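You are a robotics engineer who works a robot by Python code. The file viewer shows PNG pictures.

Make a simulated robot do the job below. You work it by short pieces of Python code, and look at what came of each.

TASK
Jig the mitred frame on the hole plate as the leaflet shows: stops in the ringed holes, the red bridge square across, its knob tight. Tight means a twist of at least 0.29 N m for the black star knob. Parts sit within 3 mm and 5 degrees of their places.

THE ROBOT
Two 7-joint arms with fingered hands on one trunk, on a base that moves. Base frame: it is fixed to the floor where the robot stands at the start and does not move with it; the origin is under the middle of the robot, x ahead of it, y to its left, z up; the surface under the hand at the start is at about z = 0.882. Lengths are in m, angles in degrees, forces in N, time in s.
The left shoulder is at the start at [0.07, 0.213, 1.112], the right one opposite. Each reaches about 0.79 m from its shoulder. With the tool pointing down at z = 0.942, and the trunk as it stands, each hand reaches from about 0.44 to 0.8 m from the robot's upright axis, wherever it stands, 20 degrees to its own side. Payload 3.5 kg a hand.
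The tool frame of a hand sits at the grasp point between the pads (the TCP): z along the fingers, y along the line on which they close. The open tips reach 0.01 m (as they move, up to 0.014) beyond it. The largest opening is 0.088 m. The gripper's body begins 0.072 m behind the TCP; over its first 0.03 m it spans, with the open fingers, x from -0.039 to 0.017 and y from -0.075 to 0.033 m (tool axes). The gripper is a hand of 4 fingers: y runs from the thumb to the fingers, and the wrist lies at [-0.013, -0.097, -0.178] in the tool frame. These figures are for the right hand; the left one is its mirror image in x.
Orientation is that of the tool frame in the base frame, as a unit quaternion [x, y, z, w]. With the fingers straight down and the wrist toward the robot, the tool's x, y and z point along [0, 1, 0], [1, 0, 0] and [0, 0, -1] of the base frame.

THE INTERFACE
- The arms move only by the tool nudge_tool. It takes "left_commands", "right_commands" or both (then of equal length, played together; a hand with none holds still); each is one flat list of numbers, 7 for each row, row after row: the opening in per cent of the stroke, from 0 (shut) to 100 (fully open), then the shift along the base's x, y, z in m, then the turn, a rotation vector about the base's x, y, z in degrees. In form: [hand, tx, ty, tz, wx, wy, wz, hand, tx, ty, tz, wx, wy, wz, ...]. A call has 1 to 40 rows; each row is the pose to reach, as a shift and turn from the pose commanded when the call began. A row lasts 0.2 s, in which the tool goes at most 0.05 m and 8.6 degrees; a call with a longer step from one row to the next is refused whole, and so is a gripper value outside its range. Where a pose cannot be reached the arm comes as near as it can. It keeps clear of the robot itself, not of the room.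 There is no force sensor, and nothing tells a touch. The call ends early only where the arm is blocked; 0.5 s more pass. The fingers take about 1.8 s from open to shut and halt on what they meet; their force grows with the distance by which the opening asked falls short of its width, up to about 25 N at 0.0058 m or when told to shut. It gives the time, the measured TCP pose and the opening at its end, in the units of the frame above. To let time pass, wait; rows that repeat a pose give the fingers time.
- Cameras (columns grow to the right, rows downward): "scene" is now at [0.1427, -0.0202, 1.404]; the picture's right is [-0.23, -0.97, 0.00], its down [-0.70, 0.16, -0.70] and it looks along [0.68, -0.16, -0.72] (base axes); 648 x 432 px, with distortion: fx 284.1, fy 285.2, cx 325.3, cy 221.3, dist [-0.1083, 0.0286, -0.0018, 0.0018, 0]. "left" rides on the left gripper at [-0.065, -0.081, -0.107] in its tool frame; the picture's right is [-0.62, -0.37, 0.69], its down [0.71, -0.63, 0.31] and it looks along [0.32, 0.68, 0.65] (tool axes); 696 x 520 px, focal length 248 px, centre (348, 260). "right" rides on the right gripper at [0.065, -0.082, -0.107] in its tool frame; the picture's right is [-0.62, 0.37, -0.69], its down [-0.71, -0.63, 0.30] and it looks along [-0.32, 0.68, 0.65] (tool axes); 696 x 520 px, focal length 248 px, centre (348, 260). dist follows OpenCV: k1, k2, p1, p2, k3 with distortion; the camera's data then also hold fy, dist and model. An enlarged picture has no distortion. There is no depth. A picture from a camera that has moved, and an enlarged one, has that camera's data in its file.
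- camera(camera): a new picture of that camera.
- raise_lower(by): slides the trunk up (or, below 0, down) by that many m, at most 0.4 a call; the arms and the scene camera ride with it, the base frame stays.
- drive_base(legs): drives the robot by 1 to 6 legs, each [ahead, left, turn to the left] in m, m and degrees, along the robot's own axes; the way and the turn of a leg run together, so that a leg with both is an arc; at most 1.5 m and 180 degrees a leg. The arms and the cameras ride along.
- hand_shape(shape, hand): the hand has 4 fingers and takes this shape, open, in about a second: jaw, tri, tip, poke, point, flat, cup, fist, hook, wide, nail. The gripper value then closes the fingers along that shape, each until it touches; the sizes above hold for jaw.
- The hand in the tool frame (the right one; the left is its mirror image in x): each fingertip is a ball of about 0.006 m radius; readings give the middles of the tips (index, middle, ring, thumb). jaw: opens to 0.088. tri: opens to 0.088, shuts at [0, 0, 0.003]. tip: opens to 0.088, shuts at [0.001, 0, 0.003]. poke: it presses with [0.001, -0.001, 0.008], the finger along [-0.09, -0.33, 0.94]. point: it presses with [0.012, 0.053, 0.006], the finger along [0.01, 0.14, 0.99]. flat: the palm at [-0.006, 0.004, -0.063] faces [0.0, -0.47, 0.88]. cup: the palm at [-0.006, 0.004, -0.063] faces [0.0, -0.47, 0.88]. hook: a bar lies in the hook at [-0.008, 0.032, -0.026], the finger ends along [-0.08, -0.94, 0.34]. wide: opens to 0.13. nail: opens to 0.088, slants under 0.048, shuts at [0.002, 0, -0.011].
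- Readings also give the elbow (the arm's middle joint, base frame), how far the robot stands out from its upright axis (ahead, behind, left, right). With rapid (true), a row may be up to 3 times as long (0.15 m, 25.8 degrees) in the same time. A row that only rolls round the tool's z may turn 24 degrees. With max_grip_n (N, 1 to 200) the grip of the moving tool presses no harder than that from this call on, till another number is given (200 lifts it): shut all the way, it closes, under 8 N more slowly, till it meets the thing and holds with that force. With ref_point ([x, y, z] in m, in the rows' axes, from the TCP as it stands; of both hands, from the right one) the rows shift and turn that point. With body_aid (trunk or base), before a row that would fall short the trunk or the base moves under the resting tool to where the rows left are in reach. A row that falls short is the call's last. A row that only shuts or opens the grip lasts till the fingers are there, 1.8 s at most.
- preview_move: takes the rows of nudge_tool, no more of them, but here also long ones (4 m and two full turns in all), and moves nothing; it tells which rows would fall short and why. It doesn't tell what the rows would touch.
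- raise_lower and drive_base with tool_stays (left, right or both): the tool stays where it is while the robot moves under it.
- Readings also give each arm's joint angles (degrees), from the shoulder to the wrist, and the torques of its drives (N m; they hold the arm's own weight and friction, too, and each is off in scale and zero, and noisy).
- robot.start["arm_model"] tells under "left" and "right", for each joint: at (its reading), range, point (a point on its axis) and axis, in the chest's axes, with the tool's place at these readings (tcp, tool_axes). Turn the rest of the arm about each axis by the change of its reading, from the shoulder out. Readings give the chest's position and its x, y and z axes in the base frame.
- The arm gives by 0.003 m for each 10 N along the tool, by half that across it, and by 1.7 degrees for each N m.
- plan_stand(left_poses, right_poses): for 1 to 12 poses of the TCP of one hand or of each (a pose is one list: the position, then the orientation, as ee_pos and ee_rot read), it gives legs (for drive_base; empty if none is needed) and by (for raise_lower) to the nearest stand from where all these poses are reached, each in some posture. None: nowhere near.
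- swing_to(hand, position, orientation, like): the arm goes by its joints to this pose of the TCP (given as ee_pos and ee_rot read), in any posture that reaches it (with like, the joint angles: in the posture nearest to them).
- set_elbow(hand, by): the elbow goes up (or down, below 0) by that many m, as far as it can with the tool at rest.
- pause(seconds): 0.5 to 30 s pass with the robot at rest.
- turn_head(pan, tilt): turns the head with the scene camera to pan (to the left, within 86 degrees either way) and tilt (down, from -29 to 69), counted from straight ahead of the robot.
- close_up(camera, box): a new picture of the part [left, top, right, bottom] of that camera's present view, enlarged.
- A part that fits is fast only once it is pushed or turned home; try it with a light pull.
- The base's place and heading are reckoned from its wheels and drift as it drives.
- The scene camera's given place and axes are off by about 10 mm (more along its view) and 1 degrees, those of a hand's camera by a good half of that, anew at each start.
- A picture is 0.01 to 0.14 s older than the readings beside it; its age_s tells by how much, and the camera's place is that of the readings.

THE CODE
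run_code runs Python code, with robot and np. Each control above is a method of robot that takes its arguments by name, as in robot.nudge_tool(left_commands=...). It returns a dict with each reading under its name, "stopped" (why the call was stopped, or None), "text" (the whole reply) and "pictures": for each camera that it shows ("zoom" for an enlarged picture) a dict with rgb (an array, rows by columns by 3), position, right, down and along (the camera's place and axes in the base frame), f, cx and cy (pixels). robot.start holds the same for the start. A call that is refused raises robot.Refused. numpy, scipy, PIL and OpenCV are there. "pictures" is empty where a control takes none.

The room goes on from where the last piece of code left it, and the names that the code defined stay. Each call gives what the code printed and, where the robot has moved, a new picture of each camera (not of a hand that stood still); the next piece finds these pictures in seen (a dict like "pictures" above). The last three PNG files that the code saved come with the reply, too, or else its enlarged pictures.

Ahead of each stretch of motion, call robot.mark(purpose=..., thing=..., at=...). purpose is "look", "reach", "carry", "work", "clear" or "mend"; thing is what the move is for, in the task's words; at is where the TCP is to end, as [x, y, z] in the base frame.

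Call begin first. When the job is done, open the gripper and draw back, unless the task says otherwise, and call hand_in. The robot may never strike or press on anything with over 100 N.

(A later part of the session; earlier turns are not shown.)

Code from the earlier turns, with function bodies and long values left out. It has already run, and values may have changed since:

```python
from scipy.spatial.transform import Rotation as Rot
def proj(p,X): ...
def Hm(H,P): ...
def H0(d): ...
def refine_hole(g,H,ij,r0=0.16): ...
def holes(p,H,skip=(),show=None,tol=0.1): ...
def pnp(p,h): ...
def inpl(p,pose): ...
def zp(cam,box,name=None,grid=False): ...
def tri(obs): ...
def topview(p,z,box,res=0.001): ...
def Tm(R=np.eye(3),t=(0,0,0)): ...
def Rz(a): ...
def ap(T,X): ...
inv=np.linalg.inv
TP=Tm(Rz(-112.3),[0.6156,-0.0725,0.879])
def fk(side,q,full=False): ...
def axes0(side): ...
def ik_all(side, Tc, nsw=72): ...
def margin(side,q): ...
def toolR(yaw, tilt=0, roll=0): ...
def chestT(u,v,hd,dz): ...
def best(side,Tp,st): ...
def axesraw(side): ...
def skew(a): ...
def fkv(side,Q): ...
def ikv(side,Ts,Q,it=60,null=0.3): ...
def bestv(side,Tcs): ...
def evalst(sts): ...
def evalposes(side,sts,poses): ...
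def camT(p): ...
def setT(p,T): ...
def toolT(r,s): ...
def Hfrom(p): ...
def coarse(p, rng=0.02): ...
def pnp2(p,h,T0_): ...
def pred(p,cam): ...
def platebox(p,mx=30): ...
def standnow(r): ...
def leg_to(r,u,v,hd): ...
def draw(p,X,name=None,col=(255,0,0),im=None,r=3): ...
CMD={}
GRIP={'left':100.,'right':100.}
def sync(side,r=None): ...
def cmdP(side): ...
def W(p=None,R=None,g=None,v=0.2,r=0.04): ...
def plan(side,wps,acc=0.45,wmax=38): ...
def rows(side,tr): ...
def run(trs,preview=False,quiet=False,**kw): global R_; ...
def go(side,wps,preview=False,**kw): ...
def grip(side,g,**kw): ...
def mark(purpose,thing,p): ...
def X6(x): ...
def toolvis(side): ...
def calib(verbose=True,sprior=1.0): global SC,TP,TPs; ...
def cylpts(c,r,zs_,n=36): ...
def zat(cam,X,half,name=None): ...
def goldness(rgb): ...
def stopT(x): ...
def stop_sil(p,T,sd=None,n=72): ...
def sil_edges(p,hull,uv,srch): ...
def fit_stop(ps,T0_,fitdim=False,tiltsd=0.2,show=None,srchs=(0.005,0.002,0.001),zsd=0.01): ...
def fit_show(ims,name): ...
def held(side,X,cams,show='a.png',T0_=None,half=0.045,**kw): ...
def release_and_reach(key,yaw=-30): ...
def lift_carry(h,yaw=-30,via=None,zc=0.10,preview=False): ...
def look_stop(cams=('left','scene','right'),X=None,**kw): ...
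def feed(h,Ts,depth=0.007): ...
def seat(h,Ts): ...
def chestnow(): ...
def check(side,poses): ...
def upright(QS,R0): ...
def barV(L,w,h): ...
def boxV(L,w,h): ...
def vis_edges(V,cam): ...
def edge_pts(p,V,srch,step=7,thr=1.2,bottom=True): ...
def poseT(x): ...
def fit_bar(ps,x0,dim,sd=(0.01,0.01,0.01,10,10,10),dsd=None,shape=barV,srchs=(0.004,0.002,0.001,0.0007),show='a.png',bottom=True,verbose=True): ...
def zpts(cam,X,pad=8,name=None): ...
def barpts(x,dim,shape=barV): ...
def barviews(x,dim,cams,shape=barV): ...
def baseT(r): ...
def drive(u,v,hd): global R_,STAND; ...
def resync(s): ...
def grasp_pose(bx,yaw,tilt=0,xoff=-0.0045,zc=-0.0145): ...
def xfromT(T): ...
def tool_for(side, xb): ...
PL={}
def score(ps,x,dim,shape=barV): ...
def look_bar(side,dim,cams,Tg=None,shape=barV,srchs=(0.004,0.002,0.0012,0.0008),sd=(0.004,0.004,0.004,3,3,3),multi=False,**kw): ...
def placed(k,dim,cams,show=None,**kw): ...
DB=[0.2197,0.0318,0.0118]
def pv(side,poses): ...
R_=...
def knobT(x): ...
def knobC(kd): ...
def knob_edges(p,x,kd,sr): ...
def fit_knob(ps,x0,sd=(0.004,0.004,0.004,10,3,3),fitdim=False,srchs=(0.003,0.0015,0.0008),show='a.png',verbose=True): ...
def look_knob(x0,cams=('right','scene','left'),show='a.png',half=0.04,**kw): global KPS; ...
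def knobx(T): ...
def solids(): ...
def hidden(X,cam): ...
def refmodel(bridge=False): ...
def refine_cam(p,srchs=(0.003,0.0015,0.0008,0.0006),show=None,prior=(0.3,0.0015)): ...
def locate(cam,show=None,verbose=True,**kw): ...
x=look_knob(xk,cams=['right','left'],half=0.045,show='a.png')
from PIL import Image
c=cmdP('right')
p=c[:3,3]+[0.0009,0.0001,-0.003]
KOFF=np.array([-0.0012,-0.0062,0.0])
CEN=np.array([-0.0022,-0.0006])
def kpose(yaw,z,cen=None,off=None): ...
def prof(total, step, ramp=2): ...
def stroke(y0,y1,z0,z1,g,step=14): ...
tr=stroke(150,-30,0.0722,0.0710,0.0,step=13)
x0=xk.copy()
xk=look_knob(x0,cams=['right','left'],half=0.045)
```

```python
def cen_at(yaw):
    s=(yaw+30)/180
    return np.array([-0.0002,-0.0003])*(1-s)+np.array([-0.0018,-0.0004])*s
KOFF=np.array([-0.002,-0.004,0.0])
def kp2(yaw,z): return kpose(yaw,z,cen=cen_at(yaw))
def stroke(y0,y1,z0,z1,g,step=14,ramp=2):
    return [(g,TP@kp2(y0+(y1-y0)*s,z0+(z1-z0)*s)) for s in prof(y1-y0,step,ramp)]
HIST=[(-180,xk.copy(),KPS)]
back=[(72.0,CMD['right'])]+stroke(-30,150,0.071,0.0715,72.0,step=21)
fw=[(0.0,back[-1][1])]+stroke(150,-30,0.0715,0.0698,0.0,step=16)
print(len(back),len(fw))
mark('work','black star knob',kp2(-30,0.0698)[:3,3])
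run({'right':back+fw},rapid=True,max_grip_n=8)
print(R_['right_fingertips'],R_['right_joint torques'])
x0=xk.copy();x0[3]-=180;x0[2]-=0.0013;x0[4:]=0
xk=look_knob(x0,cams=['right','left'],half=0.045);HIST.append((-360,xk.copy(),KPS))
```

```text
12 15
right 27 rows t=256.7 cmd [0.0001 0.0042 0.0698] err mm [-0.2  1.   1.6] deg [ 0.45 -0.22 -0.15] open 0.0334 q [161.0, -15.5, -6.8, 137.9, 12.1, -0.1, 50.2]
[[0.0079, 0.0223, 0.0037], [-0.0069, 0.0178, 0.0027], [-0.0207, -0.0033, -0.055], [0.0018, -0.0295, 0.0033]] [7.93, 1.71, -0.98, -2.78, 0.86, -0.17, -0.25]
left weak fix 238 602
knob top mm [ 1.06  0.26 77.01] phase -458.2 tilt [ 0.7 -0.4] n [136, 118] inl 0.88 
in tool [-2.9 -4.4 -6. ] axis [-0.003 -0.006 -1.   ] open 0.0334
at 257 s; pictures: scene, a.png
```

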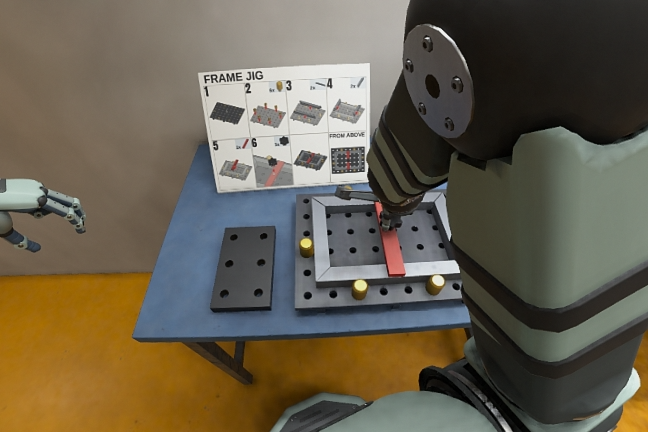

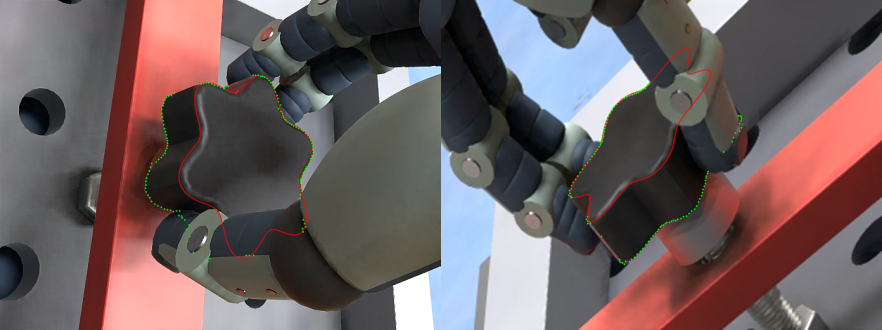

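```python
import cv2
z=zat('left',np.array([0,0,0.048]),0.022)
im=z['rgb'].copy()
th=np.linspace(0,2*np.pi,90)
def ring(r,zz,c=(0.0005,0.0)): return np.c_[c[0]+r*np.cos(th),c[1]+r*np.sin(th),np.full(90,zz)]
im2=im.copy()
for r,zz,col in [(0.012,0.0465,(0,255,0)),(0.0045,0.0422,(0,255,255))]:
    for p in proj(z,ring(r,zz)): cv2.circle(im2,(int(round(p[0])),int(round(p[1]))),1,col,-1)
Image.fromarray(np.hstack([im,im2])).save('a.png')
print(R_['text'].split('right joints allow')[1][:60])
```

```text
a turn about the tool's z of: [10.0, -240.0]
trunk travel l
at 257 s; pictures: a.png
```

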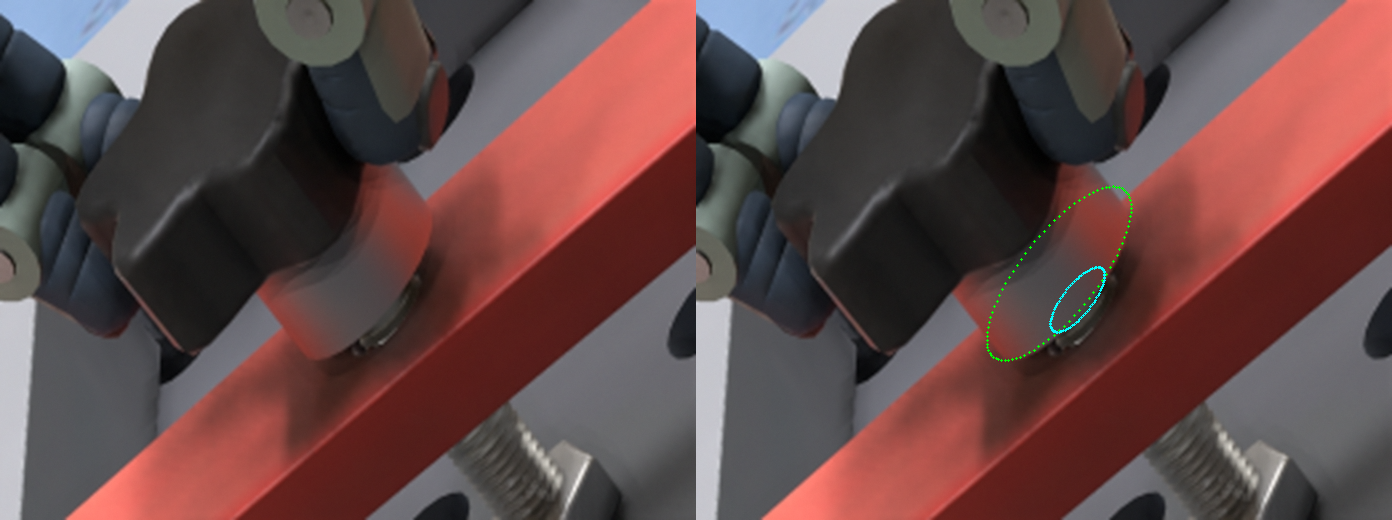

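```python
def cycle(z_now,z_next,y_from=-30,y0=150,y1=-30,dz=0.00065,force=8,step=16,**kw):
    back=[(72.0,CMD['right'])]+stroke(y_from,y0,z_now,z_next,72.0,step=21)
    fw=[(0.0,back[-1][1])]+stroke(y0,y1,z_next,z_next-dz,0.0,step=step)
    r=run({'right':back+fw},rapid=True,max_grip_n=force,**kw)
    print('   ',r['right_fingertips'],r['right_joint torques'])
    return r
zc=0.0698;zn=0.0708
mark('work','black star knob',kp2(-30,0.0676)[:3,3])
for i in range(5):
    r=cycle(zc,zn)
    zc=zn-0.00065;zn=zc
    if r['stopped'] or not 0.029<r['right_opening']<0.042: break
x0=xk.copy();x0[3]-=180*(i+1);x0[2]-=0.00063*(i+1);x0[4:]=0
xk=look_knob(x0,cams=['right','left'],half=0.045);HIST.append((-360-180*(i+1),xk.copy(),KPS))
```

```text
right 27 rows t=264.6 cmd [0.0001 0.0042 0.0701] err mm [-0.1  1.4  0.9] deg [ 0.13 -0.2  -0.36] open 0.0344 q [160.6, -16.8, -7.8, 137.5, 10.6, -0.7, 50.3]
    [[0.0076, 0.022, 0.0032], [-0.0071, 0.0182, 0.0042], [-0.0209, -0.004, -0.0552], [0.0003, -0.0294, 0.002]] [7.57, 1.6, -0.67, -3.27, 0.34, 0.14, -0.27]
right 27 rows t=272.1 cmd [0.0001 0.0042 0.0695] err mm [-0.6 -0.4 -0.6] deg [-0.18 -0.02 -0.4 ] open 0.037 q [160.6, -15.9, -7.1, 137.3, 11.3, -0.9, 50.4]
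    [[0.0066, 0.0241, 0.0023], [-0.008, 0.0224, 0.0024], [-0.0209, -0.004, -0.0552], [-0.0013, -0.0278, 0.001]] [9.18, 1.35, -1.6, -3.29, 1.36, 0.14, -0.25]
right 27 rows t=279.7 cmd [0.0001 0.0042 0.0688] err mm [ 0.1  1.1 -0.6] deg [-0.12 -0.27 -0.15] open 0.0362 q [160.7, -14.4, -6.0, 137.5, 13.2, -0.6, 49.9]
    [[0.0071, 0.0236, 0.0038], [-0.007, 0.0208, 0.0032], [-0.0209, -0.004, -0.0552], [-0.0002, -0.0274, 0.0033]] [9.18, 1.04, -1.58, -3.2, 1.73, 0.02, -0.24]
right 27 rows t=287.7 cmd [0.0001 0.0042 0.0682] err mm [-0.6 -0.1 -0.5] deg [ 0.15  0.12 -0.  ] open 0.0351 q [160.4, -16.0, -7.4, 137.9, 10.9, 0.3, 50.4]
    [[0.0076, 0.0239, 0.0031], [-0.0072, 0.0206, 0.0036], [-0.0209, -0.004, -0.0552], [0.0002, -0.0273, 0.0026]] [9.06, 1.8, -1.84, -4.48, 1.87, 0.51, -0.14]
right 27 rows t=295.4 cmd [0.0001 0.0042 0.0675] err mm [-0.7  0.3 -0.3] deg [-0.2  -0.34 -0.15] open 0.0352 q [160.5, -15.0, -6.2, 137.5, 12.7, -0.4, 50.3]
    [[0.0076, 0.0237, 0.0026], [-0.0082, 0.0215, 0.004], [-0.0209, -0.004, -0.0552], [0.0002, -0.0288, 0.0027]] [9.51, 1.17, -1.29, -3.66, 1.52, 0.32, -0.17]
left weak fix 250 595
knob top mm [ 0.45 -0.16 74.11] phase -1354.8 tilt [ 0.5 -0.3] n [127, 115] inl 0.87 
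in tool [-4.  -3.9 -5.8] axis [-0.008 -0.008 -1.   ] open 0.0352
at 295 s; pictures: scene, a.png
```

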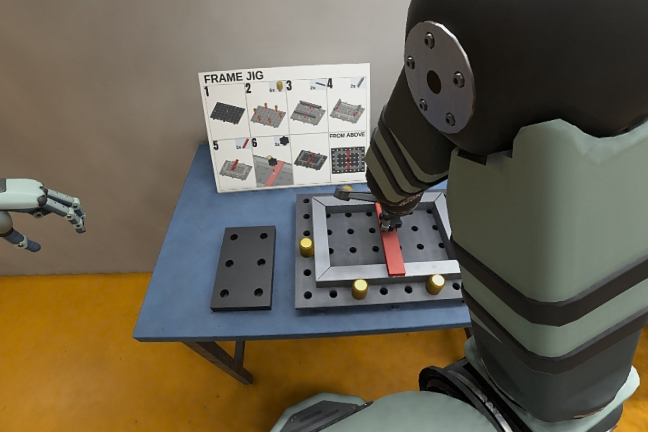

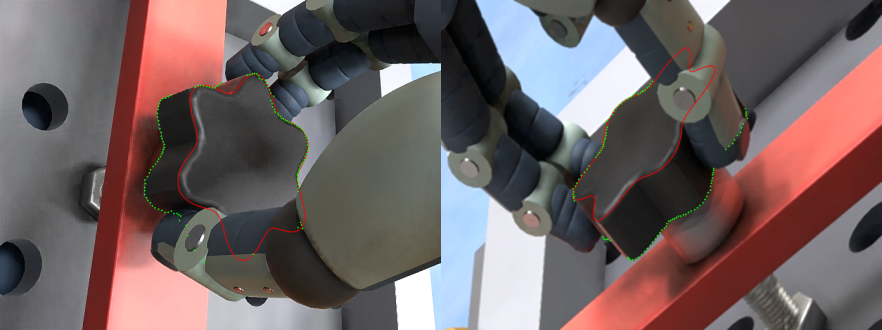

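```python
print(DB,PL['B'])
z=zat('left',np.array([0,0,0.046]),0.022)
im=z['rgb'].copy();im2=im.copy()
w=DB[1]/2 if DB[1]<0.1 else DB[0]/2
print('half width',w)
def line(a,b,n=120): return np.linspace(a,b,n)
pts=[(ring(0.012,xk[2]-0.0305,(xk[0],xk[1])),(0,255,0))]
Tb=Tm(Rz(PL['B'][3]),PL['B'][:3]) if len(PL['B'])>=4 else None
for sy in (-1,1):
    for zz in (0,DB[2]):
        pts.append((ap(Tb,line([-0.05,sy*w,zz],[0.05,sy*w,zz])),(0,255,255)))
for P_,col in pts:
    for p in proj(z,P_): cv2.circle(im2,(int(round(p[0])),int(round(p[1]))),1,col,-1)
Image.fromarray(np.hstack([im,im2])).save('a.png')
locate('scene',verbose=False)
o=fit_bar(barviews(PL['B'],DB,['scene'],boxV),PL['B'],DB,shape=boxV)
```

```text
[0.2197, 0.0318, 0.0118] [-0.0008  0.0001  0.0302 89.1377  0.057  -0.6658]
half width 0.0159
pos mm [-0.9  0.3 30.8] yaw,pitch,roll [89.29 -0.47  0.11] dim [219.7  31.8  11.8] | sd [0.32 0.7  1.02 0.08 0.22 0.36] n [176] inl 0.90
at 295 s; pictures: a.png
```

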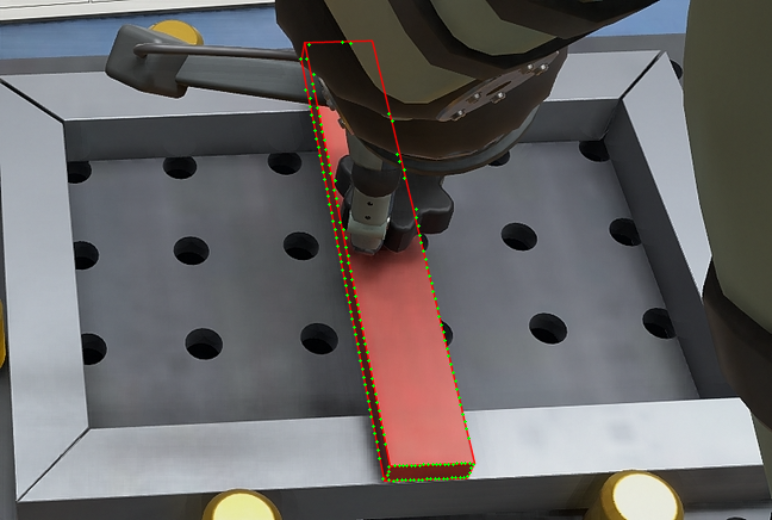

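```python
Image.fromarray(np.hstack([im,im2])).save('b.png')
```

```text
at 295 s; pictures: b.png
```

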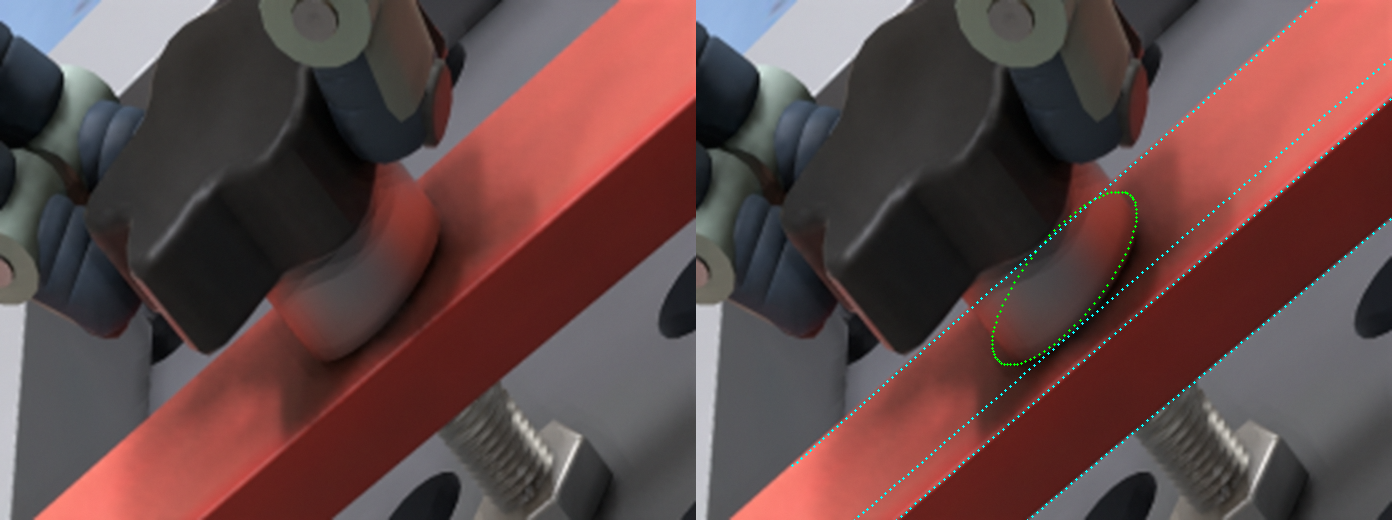

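```python
def cen_at(yaw):
    s=(yaw+30)/180
    return np.array([0.0006,-0.0008])*(1-s)+np.array([-0.0016,-0.0004])*s
KOFF=np.array([-0.001,-0.004,0.0])
mark('work','black star knob',kp2(-30,0.0673)[:3,3])
r=cycle(zc,0.068);zc=0.068-0.00065
x0=xk.copy();x0[3]-=180;x0[2]-=0.00063;x0[4:]=0
xk=look_knob(x0,cams=['right','left'],half=0.045);HIST.append((-1440,xk.copy(),KPS))
```

```text
right 27 rows t=303.3 cmd [0.0017 0.0032 0.0673] err mm [-2.2  1.   0.1] deg [ 0.23  0.04 -0.25] open 0.0347 q [160.2, -16.3, -7.9, 137.9, 10.4, 0.6, 50.4]
    [[0.0076, 0.0237, 0.0026], [-0.0066, 0.0202, 0.0021], [-0.0209, -0.004, -0.0552], [-0.0008, -0.0285, 0.0037]] [8.71, 1.72, -2.2, -3.16, 1.9, -0.01, -0.28]
left weak fix 261 600
knob top mm [ 0.32 -0.14 73.6 ] phase -1535.8 tilt [ 0.  -0.2] n [136, 122] inl 0.88 
in tool [-2.8 -4.5 -5.5] axis [ 0.004  0.001 -1.   ] open 0.0347
at 303 s; pictures: scene, a.png
```

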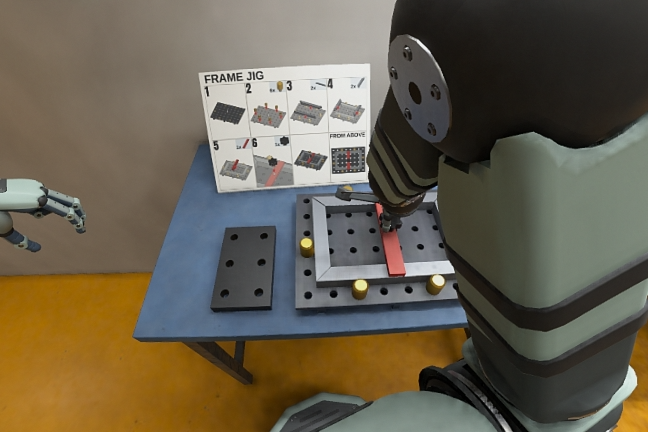

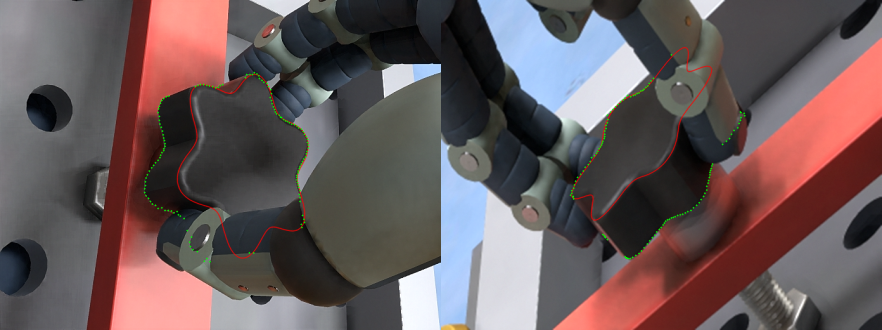

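```python
mark('work','black star knob',kp2(-30,zc-0.00065)[:3,3])
r=cycle(zc,zc);zc-=0.00065
x0=xk.copy();x0[3]-=180;x0[2]-=0.00063;x0[4:]=0
xk=look_knob(x0,cams=['right','left'],half=0.045);HIST.append((-1620,xk.copy(),KPS))
z=zat('left',np.array([0,0,0.046]),0.022);Image.fromarray(np.hstack([im,z['rgb']])).save('b.png')
```

```text
right 27 rows t=311.4 cmd [0.0017 0.0032 0.0667] err mm [-10.6   3.1  -0.6] deg [0.49 0.26 1.56] open 0.0284 q [160.3, -14.4, -6.1, 137.9, 12.2, 1.8, 49.4]
    [[0.0104, 0.014, 0.0021], [-0.0069, 0.0221, 0.0043], [-0.0209, -0.004, -0.0552], [-0.0105, -0.0248, 0.001]] [7.06, 1.41, -7.75, 1.05, 5.9, -1.96, -0.21]
knob top mm [-1.1  -0.4  72.76] phase -1707.1 tilt [ 3.2 -1.4] n [118, 99] inl 0.66 
in tool [-11.   -2.3  -5.8] axis [ 0.002 -0.054 -0.999] open 0.0284
at 311 s; pictures: scene, right, a.png, b.png
```

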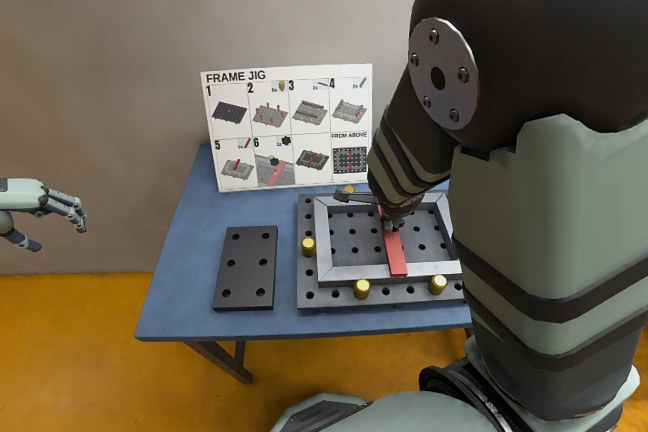

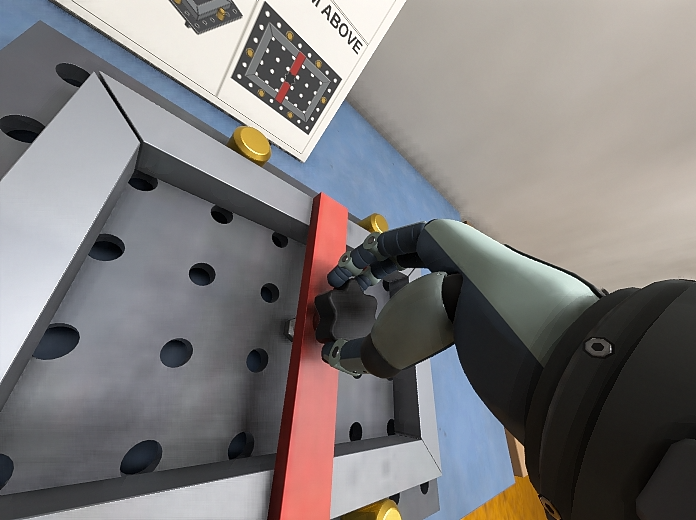

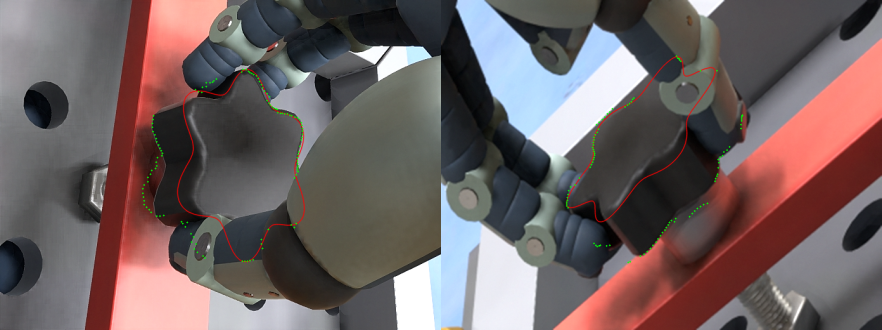

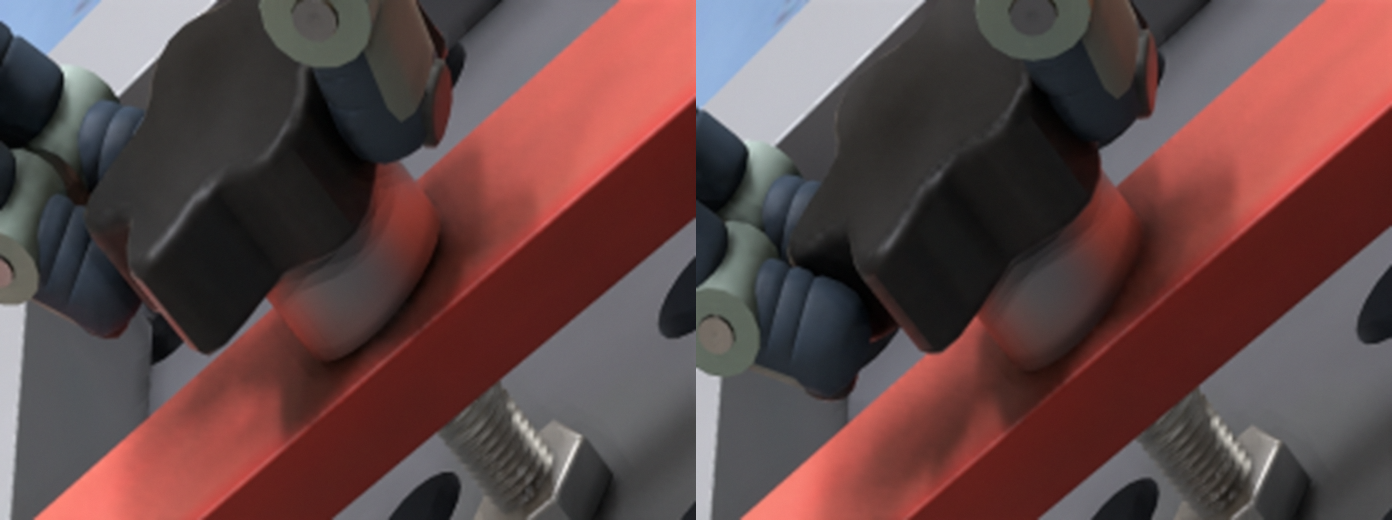

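```python
best=[]
for ph in range(-1716,-1656,10):
    try:
        x,_,inl=fit_knob(KPS,np.array([0.0003,-0.0001,0.073,ph,0,0]),show=None)
        best.append((inl,x))
    except Exception as e: print(ph,e)
best.sort(key=lambda t:-t[0]);xk=best[0][1]
xk,_,inl=fit_knob(KPS,xk,show='a.png');HIST[-1]=(-1620,xk.copy(),KPS)
print('in tool',((inv(toolvis('right'))@knobT(xk))[:3,3]*1000).round(1))
AM=robot.start['arm_model']['right'];print(type(AM),AM if not isinstance(AM,dict) else AM.keys())
print(AM)
print(R_['text'])
```

```text
knob top mm [-1.26 -0.45 72.79] phase -1707.3 tilt [ 3.4 -1.5] n [119, 99] inl 0.63 
knob top mm [ 0.66 -0.18 72.88] phase -1701.8 tilt [-0.  -0.5] n [133, 134] inl 0.86 
knob top mm [ 0.71 -0.16 72.85] phase -1701.8 tilt [-0.2 -0.6] n [131, 135] inl 0.86 
knob top mm [ 2.12  0.83 72.4 ] phase -1694.1 tilt [ 3.2 -1.1] n [78, 112] inl 0.75 
knob top mm [-0.18 -1.41 72.29] phase -1674.2 tilt [ 7.  -0.2] n [54, 84] inl 0.70 
knob top mm [-0.27  0.29 72.41] phase -1657.8 tilt [ 2.6 -1.5] n [76, 78] inl 0.69 
knob top mm [ 0.66 -0.16 72.88] phase -1701.9 tilt [-0.1 -0.5] n [134, 134] inl 0.86 
in tool [-12.4  -1.3  -5.9]
<class 'dict'> dict_keys(['at', 'range', 'point', 'axis', 'slides', 'tcp', 'tool_axes'])
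{'at': [153.08, 17.01, 47.29, 88.07, 56.15, -25.86, -20.57], 'range': [[-66.0, 170.0], [-23.0, 147.0], [-147.0, 147.0], [2.0, 144.0], [-84.0, 84.0], [-115.0, 115.0], [-172.0, 172.0]], 'point': [[0.067, -0.1459, 0.0003], [0.067, -0.2134, 0.0002], [0.1052, -0.2393, 0.0758], [0.2144, -0.2795, 0.2489], [0.385, -0.1352, 0.255], [0.4479, -0.1463, 0.221], [0.4812, -0.1462, 0.1772]], 'axis': [[0.0, -1.0, -0.0005], [0.8928, 0.0002, -0.4504], [0.4307, -0.2929, 0.8536], [-0.5667, 0.6484, 0.5084], [-0.4067, 0.3165, -0.857], [-0.2794, -0.9362, -0.2131], [0.6053, 0.0005, -0.796]], 'slides': [False, False, False, False, False, False, False], 'tcp': [0.5455, -0.1336, 0.0436], 'tool_axes': [[-0.0002, 1.0, 0.0005], [1.0, 0.0002, 0.0044], [0.0044, 0.0005, -1.0]]}
time: 311.4
left_ee_pos: [0.7182, 0.477, 1.0823]
left_ee_rot: [0.993, 0.119, -0.002, 0.0]
left_opening: 0.0516
left_shape: tri
left_fingertips: [[-0.0065, 0.0302, 0.0044], [0.0062, 0.0321, 0.0034], [0.0213, -0.0055, -0.0462], [0.001, -0.0322, 0.0017]]
left_joint angles: [153.9, 41.5, 25.7, 89.1, 26.3, -61.0, -95.6]
left_joint torques: [12.21, -5.27, 5.33, -3.96, -0.58, 0.01, -0.07]
left_elbow: [0.4219, 0.6269, 1.3073]
right_ee_pos: [0.6214, -0.0675, 0.9486]
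right_ee_rot: [0.942, 0.336, 0.005, 0.001]
right_opening: 0.0284
right_shape: tri
right_fingertips: [[0.0104, 0.014, 0.0021], [-0.0069, 0.0221, 0.0043], [-0.0209, -0.004, -0.0552], [-0.0105, -0.0248, 0.001]]
right_joint angles: [160.3, -14.4, -6.1, 137.9, 12.2, 1.8, 49.4]
right_joint torques: [7.06, 1.41, -7.75, 1.05, 5.9, -1.96, -0.21]
right_elbow: [0.4047, 0.0866, 1.3681]
right joints allow a turn about the tool's z of: [10.0, -240.0]
trunk travel left (down, up): [-0.674, 0.166]
robot x, y, heading: [0.2165, 0.2339, -1.9]
stands out: [0.539, 0.265, 0.48, 0.336]
chest position: [0.2205, 0.2386, 1.11]
chest axes: [[0.9995, -0.0304, -0.0045], [0.0304, 0.9995, -0.0048], [0.0046, 0.0046, 1.0]]
head pan, tilt: [-23.9, 52.0]
at 311 s; pictures: a.png
```

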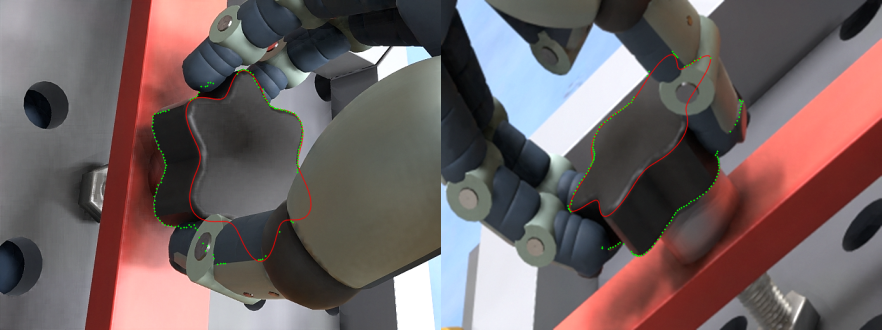

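```python
def jac(r,side='right'):
    A=robot.start['arm_model'][side];q=np.array(r[side+'_joint angles'])-np.array(A['at'])
    T=np.eye(4);ax=[];pt=[]
    for i in range(7):
        a=T[:3,:3]@np.array(A['axis'][i]);p=ap(T,np.array(A['point'][i]));ax.append(a);pt.append(p)
        Rm=Rot.from_rotvec(a/np.linalg.norm(a)*q[i],degrees=True).as_matrix();T=Tm(Rm,p-Rm@p)@T
    C=Tm(np.array(r['chest axes']).T,r['chest position']);C=inv(TP)@C
    tcp=ap(C,ap(T,np.array(A['tcp'])))
    ax=[C[:3,:3]@a for a in ax];pt=[ap(C,p) for p in pt]
    return np.array(ax),np.array(pt),tcp
ax,pt,tcp=jac(R_);print('tcp',tcp);print(ax.round(2));print(pt.round(3))
def wrench(r,t0,at=np.array([0,0,0.064]),sig=np.array([0.7,0.4,0.6,0.5,0.5,0.15,0.06])):
    ax,pt,_=jac(r);J=np.c_[np.cross(ax,at-pt),ax]  # tau = J @ [F,M] put on the knob
    d=np.array(r['right_joint torques'])-t0
    prior=np.diag([1/100]*3+[1/0.15,1/0.15,1/5])
    A=np.r_[J/sig[:,None],prior];w=np.linalg.lstsq(A,np.r_[d/sig,np.zeros(6)],rcond=None)[0]
    sd=np.sqrt(np.diag(np.linalg.inv(A.T@A)))
    print('F',w[:3].round(1),'M',w[3:].round(2),'sd',sd.round(2),'res',(d-J@w).round(2));return w,J
T0=np.mean([[7.78,1.81,0.05,-3.6,0.36,0.18,-0.11],[7.93,1.71,-0.98,-2.78,0.86,-0.17,-0.25],[7.57,1.6,-0.67,-3.27,0.34,0.14,-0.27],[9.18,1.35,-1.6,-3.29,1.36,0.14,-0.25],[9.18,1.04,-1.58,-3.2,1.73,0.02,-0.24],[9.06,1.8,-1.84,-4.48,1.87,0.51,-0.14],[9.51,1.17,-1.29,-3.66,1.52,0.32,-0.17],[8.71,1.72,-2.2,-3.16,1.9,-0.01,-0.28]],axis=0)
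print(T0.round(2));w,J=wrench(R_,T0);print(J.round(3))
print('F tool',toolR(-30).T@w[:3])
```

```text
tcp [-0.0082  0.0033  0.0676]
[[ 0.94  0.35  0.  ]
 [-0.33  0.88 -0.34]
 [-0.35  0.22  0.91]
 [-0.91 -0.32 -0.27]
 [ 0.41 -0.83 -0.38]
 [ 0.86  0.22  0.45]
 [ 0.28  0.54 -0.79]]
[[-0.027 -0.367  0.228]
 [ 0.036 -0.343  0.229]
 [ 0.005 -0.324  0.309]
 [-0.075 -0.252  0.488]
 [-0.063 -0.127  0.303]
 [-0.042 -0.09   0.245]
 [-0.027 -0.06   0.201]]
[ 8.62  1.52 -1.26 -3.43  1.24  0.14 -0.21]
F [18.  -1.6 -0.5] M [-0.02 -0.01 -0.64] sd [1.33 1.78 2.48 0.14 0.14 0.11] res [-0.04  0.07  0.14 -0.16  0.16 -0.03 -0.  ]
[[-0.059  0.154  0.334  0.936  0.351  0.005]
 [-0.029 -0.042 -0.081 -0.329  0.881 -0.339]
 [-0.348 -0.091 -0.113 -0.352  0.219  0.91 ]
 [ 0.206 -0.405 -0.204 -0.906 -0.323 -0.273]
 [ 0.246  0.074  0.105  0.41  -0.83  -0.379]
 [-0.08   0.175  0.068  0.864  0.219  0.454]
 [-0.026  0.017  0.003  0.281  0.539 -0.794]]
F tool [-16.351    7.6008   0.541 ]
at 311 s; pictures: none, as the robot has not moved
```

```python
LOADED1=R_
tr=[(0.0,TP@kp2(-24,zc)),(0.0,TP@kp2(-17,zc)),(72.0,TP@kp2(-17,zc))]
tr.insert(2,tr[1])
tr+=stroke(-17,44,zc,zc+0.0003,72.0,step=18,ramp=1);zc+=0.0003
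mark('work','black star knob',kp2(44,zc)[:3,3])
run({'right':tr},rapid=True)
print(R_['right_fingertips'],R_['right_joint torques']);FREE44=R_
xk=look_knob(xk,cams=['right','left'],half=0.045);HIST.append((-1620,xk.copy(),KPS))
```

```text
right 9 rows t=314.9 cmd [-0.0038  0.0015  0.067 ] err mm [ 1.5  1.4 -0. ] deg [-0.02 -0.03  0.06] open 0.0624 q [165.8, 18.5, -28.3, 133.7, -21.9, -3.1, -52.1]
[[0.0072, 0.0388, 0.0032], [-0.0072, 0.0371, 0.004], [-0.0214, -0.0062, -0.0469], [-0.0005, -0.0393, 0.0026]] [7.94, -4.06, 1.96, -3.38, -0.54, 0.35, -0.16]
left weak fix 236 603
knob top mm [ 0.06  0.33 73.14] phase -1701.2 tilt [-0.2 -0.4] n [142, 156] inl 0.80 
in tool [-0.6 -4.2 -5.5] axis [-0.001  0.011 -1.   ] open 0.0624
at 315 s; pictures: scene, right, left, a.png
```

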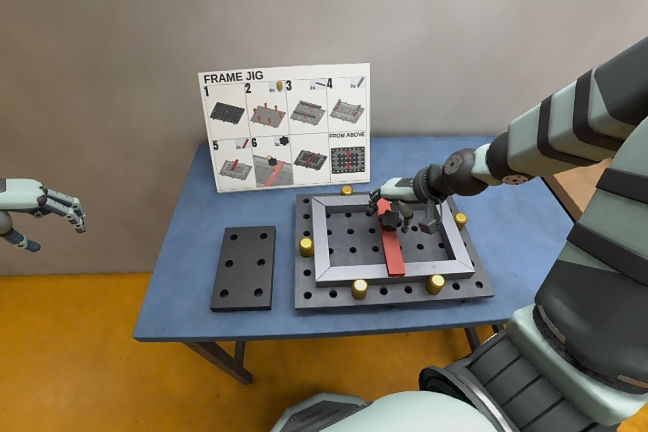

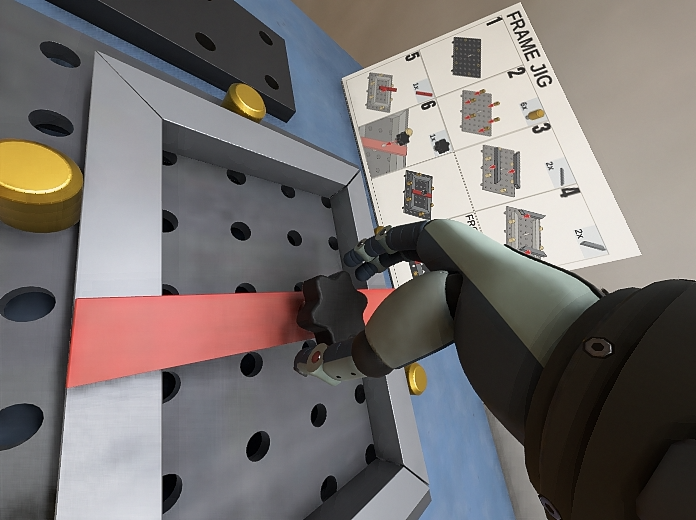

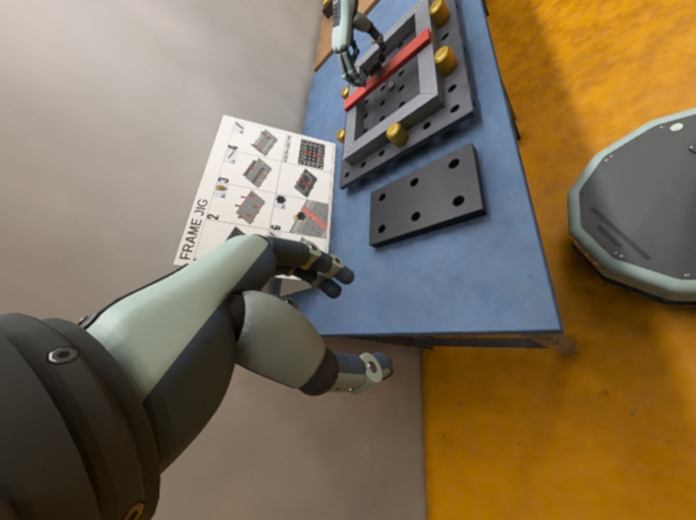

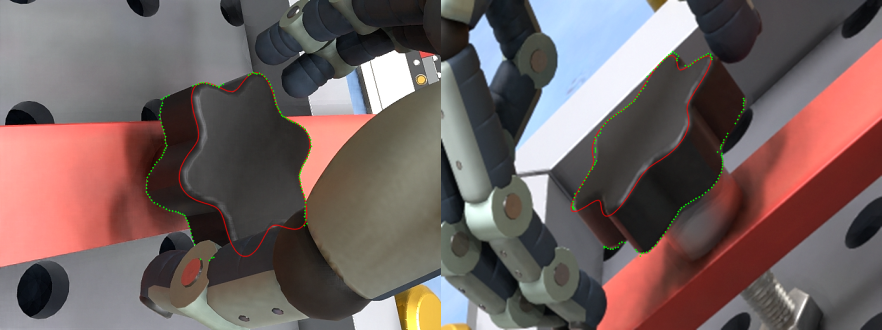

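```python
T44=cmdP('right');piv=np.r_[cen_at(44),zc]+0.010*T44[:3,1]
def tw(a): 
    Rm=Rz(-a);return Tm(Rm,piv-Rm@piv)@T44
tr=[(0.0,CMD['right'])]+[(0.0,TP@tw(26*s)) for s in prof(26,7,1)]
mark('work','black star knob',tw(26)[:3,3])
run({'right':tr},max_grip_n=20)
print(R_['right_fingertips'],R_['right_joint torques']);LOADED2=R_
xk2=look_knob(xk,cams=['right','left'],half=0.045)
w,J=wrench(R_,np.array(FREE44['right_joint torques']));print(J.round(3))
```

```text
right 6 rows t=317.4 cmd [-0.0063  0.0005  0.067 ] err mm [2.7 2.  1.1] deg [0.33 0.19 1.06] open 0.0296 q [162.6, 2.2, -27.2, 140.4, -20.4, 12.1, -21.3]
[[0.007, 0.0184, 0.0027], [-0.0075, 0.0233, 0.0042], [-0.0213, -0.0046, -0.0531], [-0.0069, -0.0247, 0.0023]] [8.82, -2.47, 1.4, -3.5, -1.01, 0.22, 0.32]
left weak fix 264 601
knob top mm [ 0.08 -0.18 73.3 ] phase -1702.2 tilt [-0.1 -0.9] n [147, 135] inl 0.87 
in tool [-5.6 -3.6 -6.3] axis [ 0.012  0.016 -1.   ] open 0.0296
F [-1.  -0.7  0.5] M [-0.06  0.13 -0.46] sd [1.29 1.63 2.53 0.14 0.15 0.12] res [ 0.76  1.28 -0.57 -0.43 -0.22 -0.09 -0.01]
[[-0.057  0.154  0.335  0.937  0.349 -0.   ]
 [-0.044 -0.042 -0.076 -0.334  0.894 -0.3  ]
 [-0.373 -0.052 -0.011 -0.068  0.294  0.953]
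 [-0.023 -0.429 -0.222 -0.989  0.108 -0.104]
 [ 0.271  0.008 -0.06  -0.059 -0.919 -0.389]
 [ 0.014  0.185  0.087  0.975  0.031 -0.221]
 [-0.034 -0.002  0.007 -0.199  0.576 -0.793]]
at 317 s; pictures: scene, right, a.png
```

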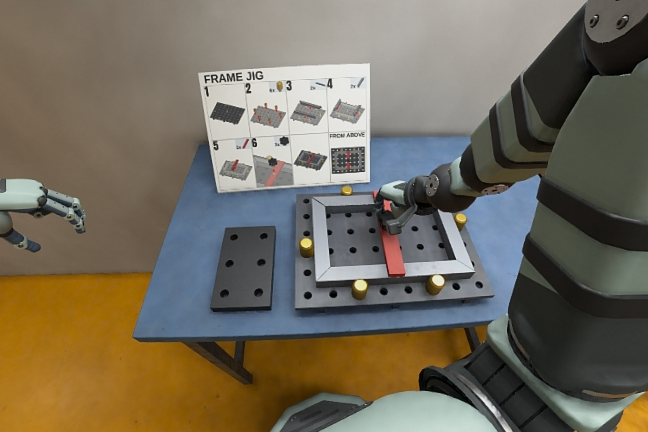

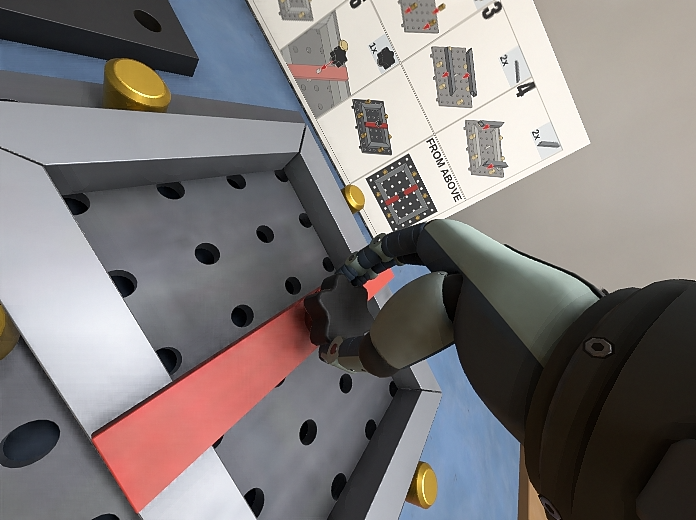

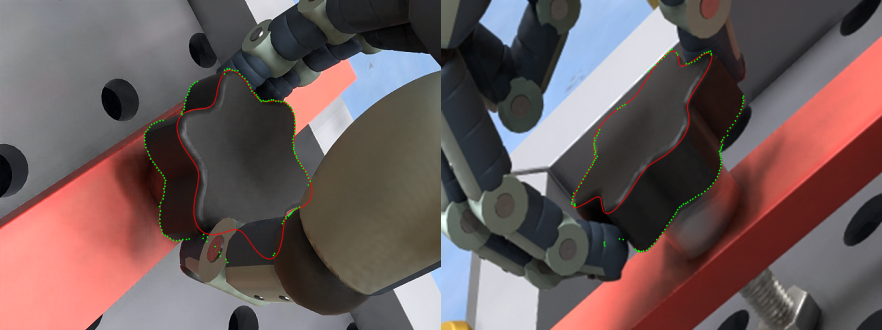

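```python
Tr=tw(13)
pe=np.array([0.24,-0.10,0.21])
sv=(CMD['right'].copy(),GRIP['right'])
CMD['right']=TP@Tr;GRIP['right']=76.0
away=plan('right',[W(Tr[:3,3]+[0,0,0.085],R=Tr[:3,:3],g=76,v=0.14,r=0.05),W(pe,R=10,g=76)])
CMD['right'],GRIP['right']=sv
tr=[(0.0,TP@tw(20)),(0.0,TP@Tr),(76.0,TP@Tr)]+away
r=run({'right':tr},preview=True)
```

```text
15 rows: every row is in reach
right fingertips at the last pose, as now bent (base frame): [[0.448, -0.256, 1.089], [0.451, -0.271, 1.088], [0.419, -0.279, 1.146], [0.403, -0.261, 1.09]]
at 317 s; pictures: scene
```

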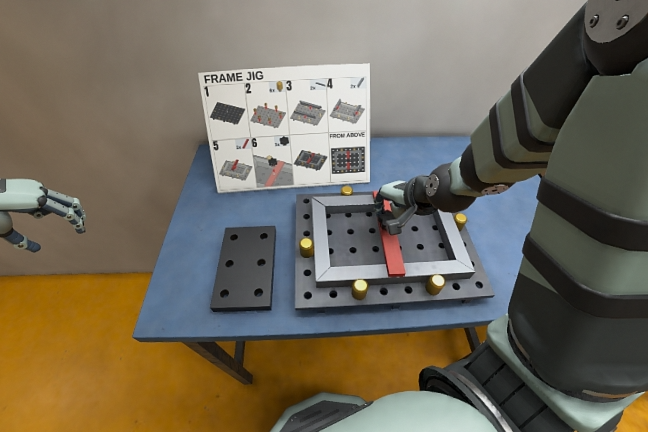

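```python
for k in ['scene','right','left']: locate(k,verbose=False)
o=fit_bar(barviews(PL['B'],DB,['scene','right'],boxV),PL['B'],DB,shape=boxV)
z=zat('left',np.array([0,0,0.046]),0.022);z2=zat('scene',np.array([0,0,0.046]),0.03)
Image.fromarray(z['rgb']).save('b.png');Image.fromarray(z2['rgb']).save('c.png')
```

```text
left weak fix 230 599
pos mm [-0.7  0.1 30. ] yaw,pitch,roll [89.09  0.    0.54] dim [219.7  31.8  11.8] | sd [0.05 0.07 0.11 0.03 0.05 0.22] n [194, 269] inl 0.87
at 317 s; pictures: a.png, b.png, c.png
```

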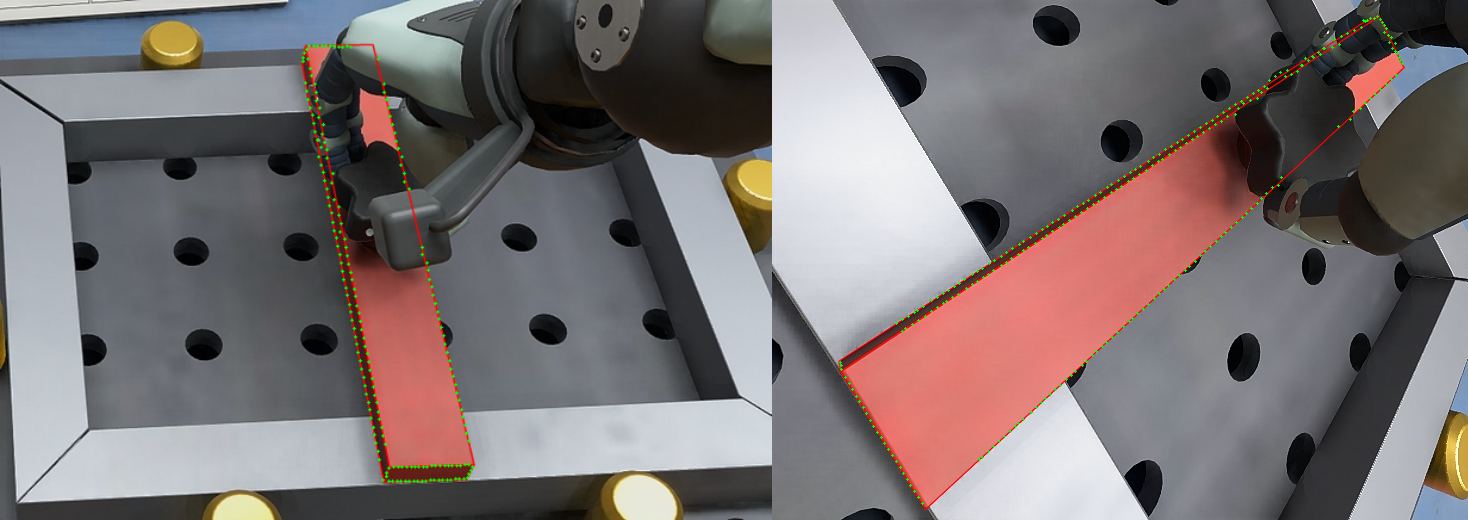

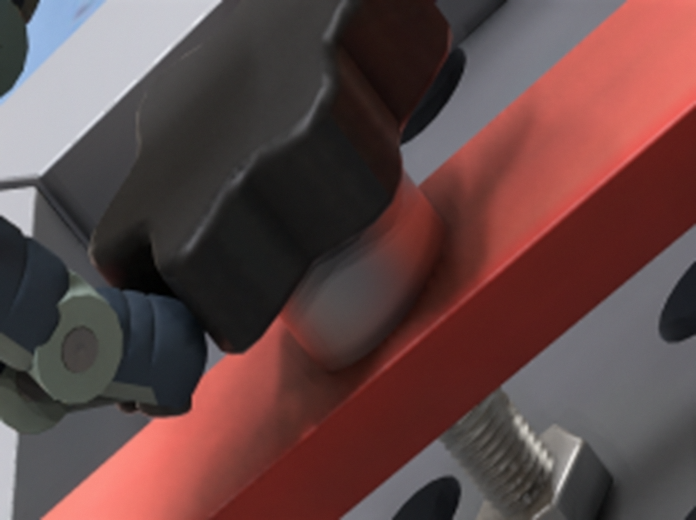

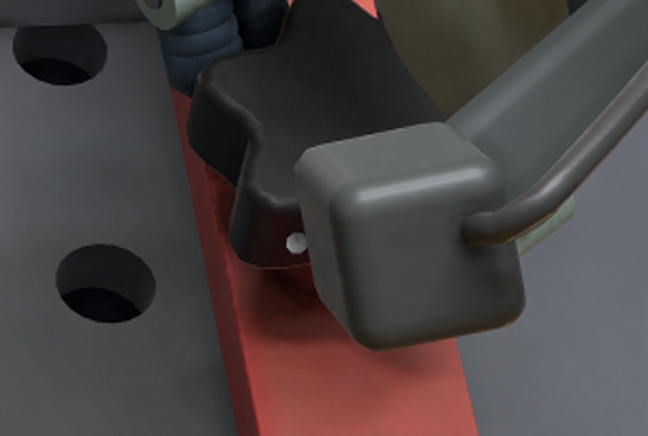

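```python
mark('clear','black star knob',pe)
run({'right':tr})
for k in ['scene','right','left']: locate(k,verbose=False)
ok=[zat(k,np.array([0,0,0.06]),0.045) for k in ['scene','right','left']]
x,_,inl=fit_knob(ok,xk2,show='a.png')
zz=zat('scene',np.array([0,0,0.02]),0.23);Image.fromarray(zz['rgb']).save('b.png')
```

```text
right 15 rows t=322.1 cmd [ 0.24 -0.1   0.21] err mm [ 2.   1.2 -2.1] deg [ 0.04  0.07 -0.21] open 0.0665 q [164.4, 2.5, -102.2, 123.9, -68.8, -31.2, -40.0]
left weak fix 244 606
knob top mm [ 0.16 -0.09 73.18] phase -1701.4 tilt [-0.3 -0.7] n [187, 177, 164] inl 0.82
at 322 s; pictures: scene, right, a.png, b.png
```

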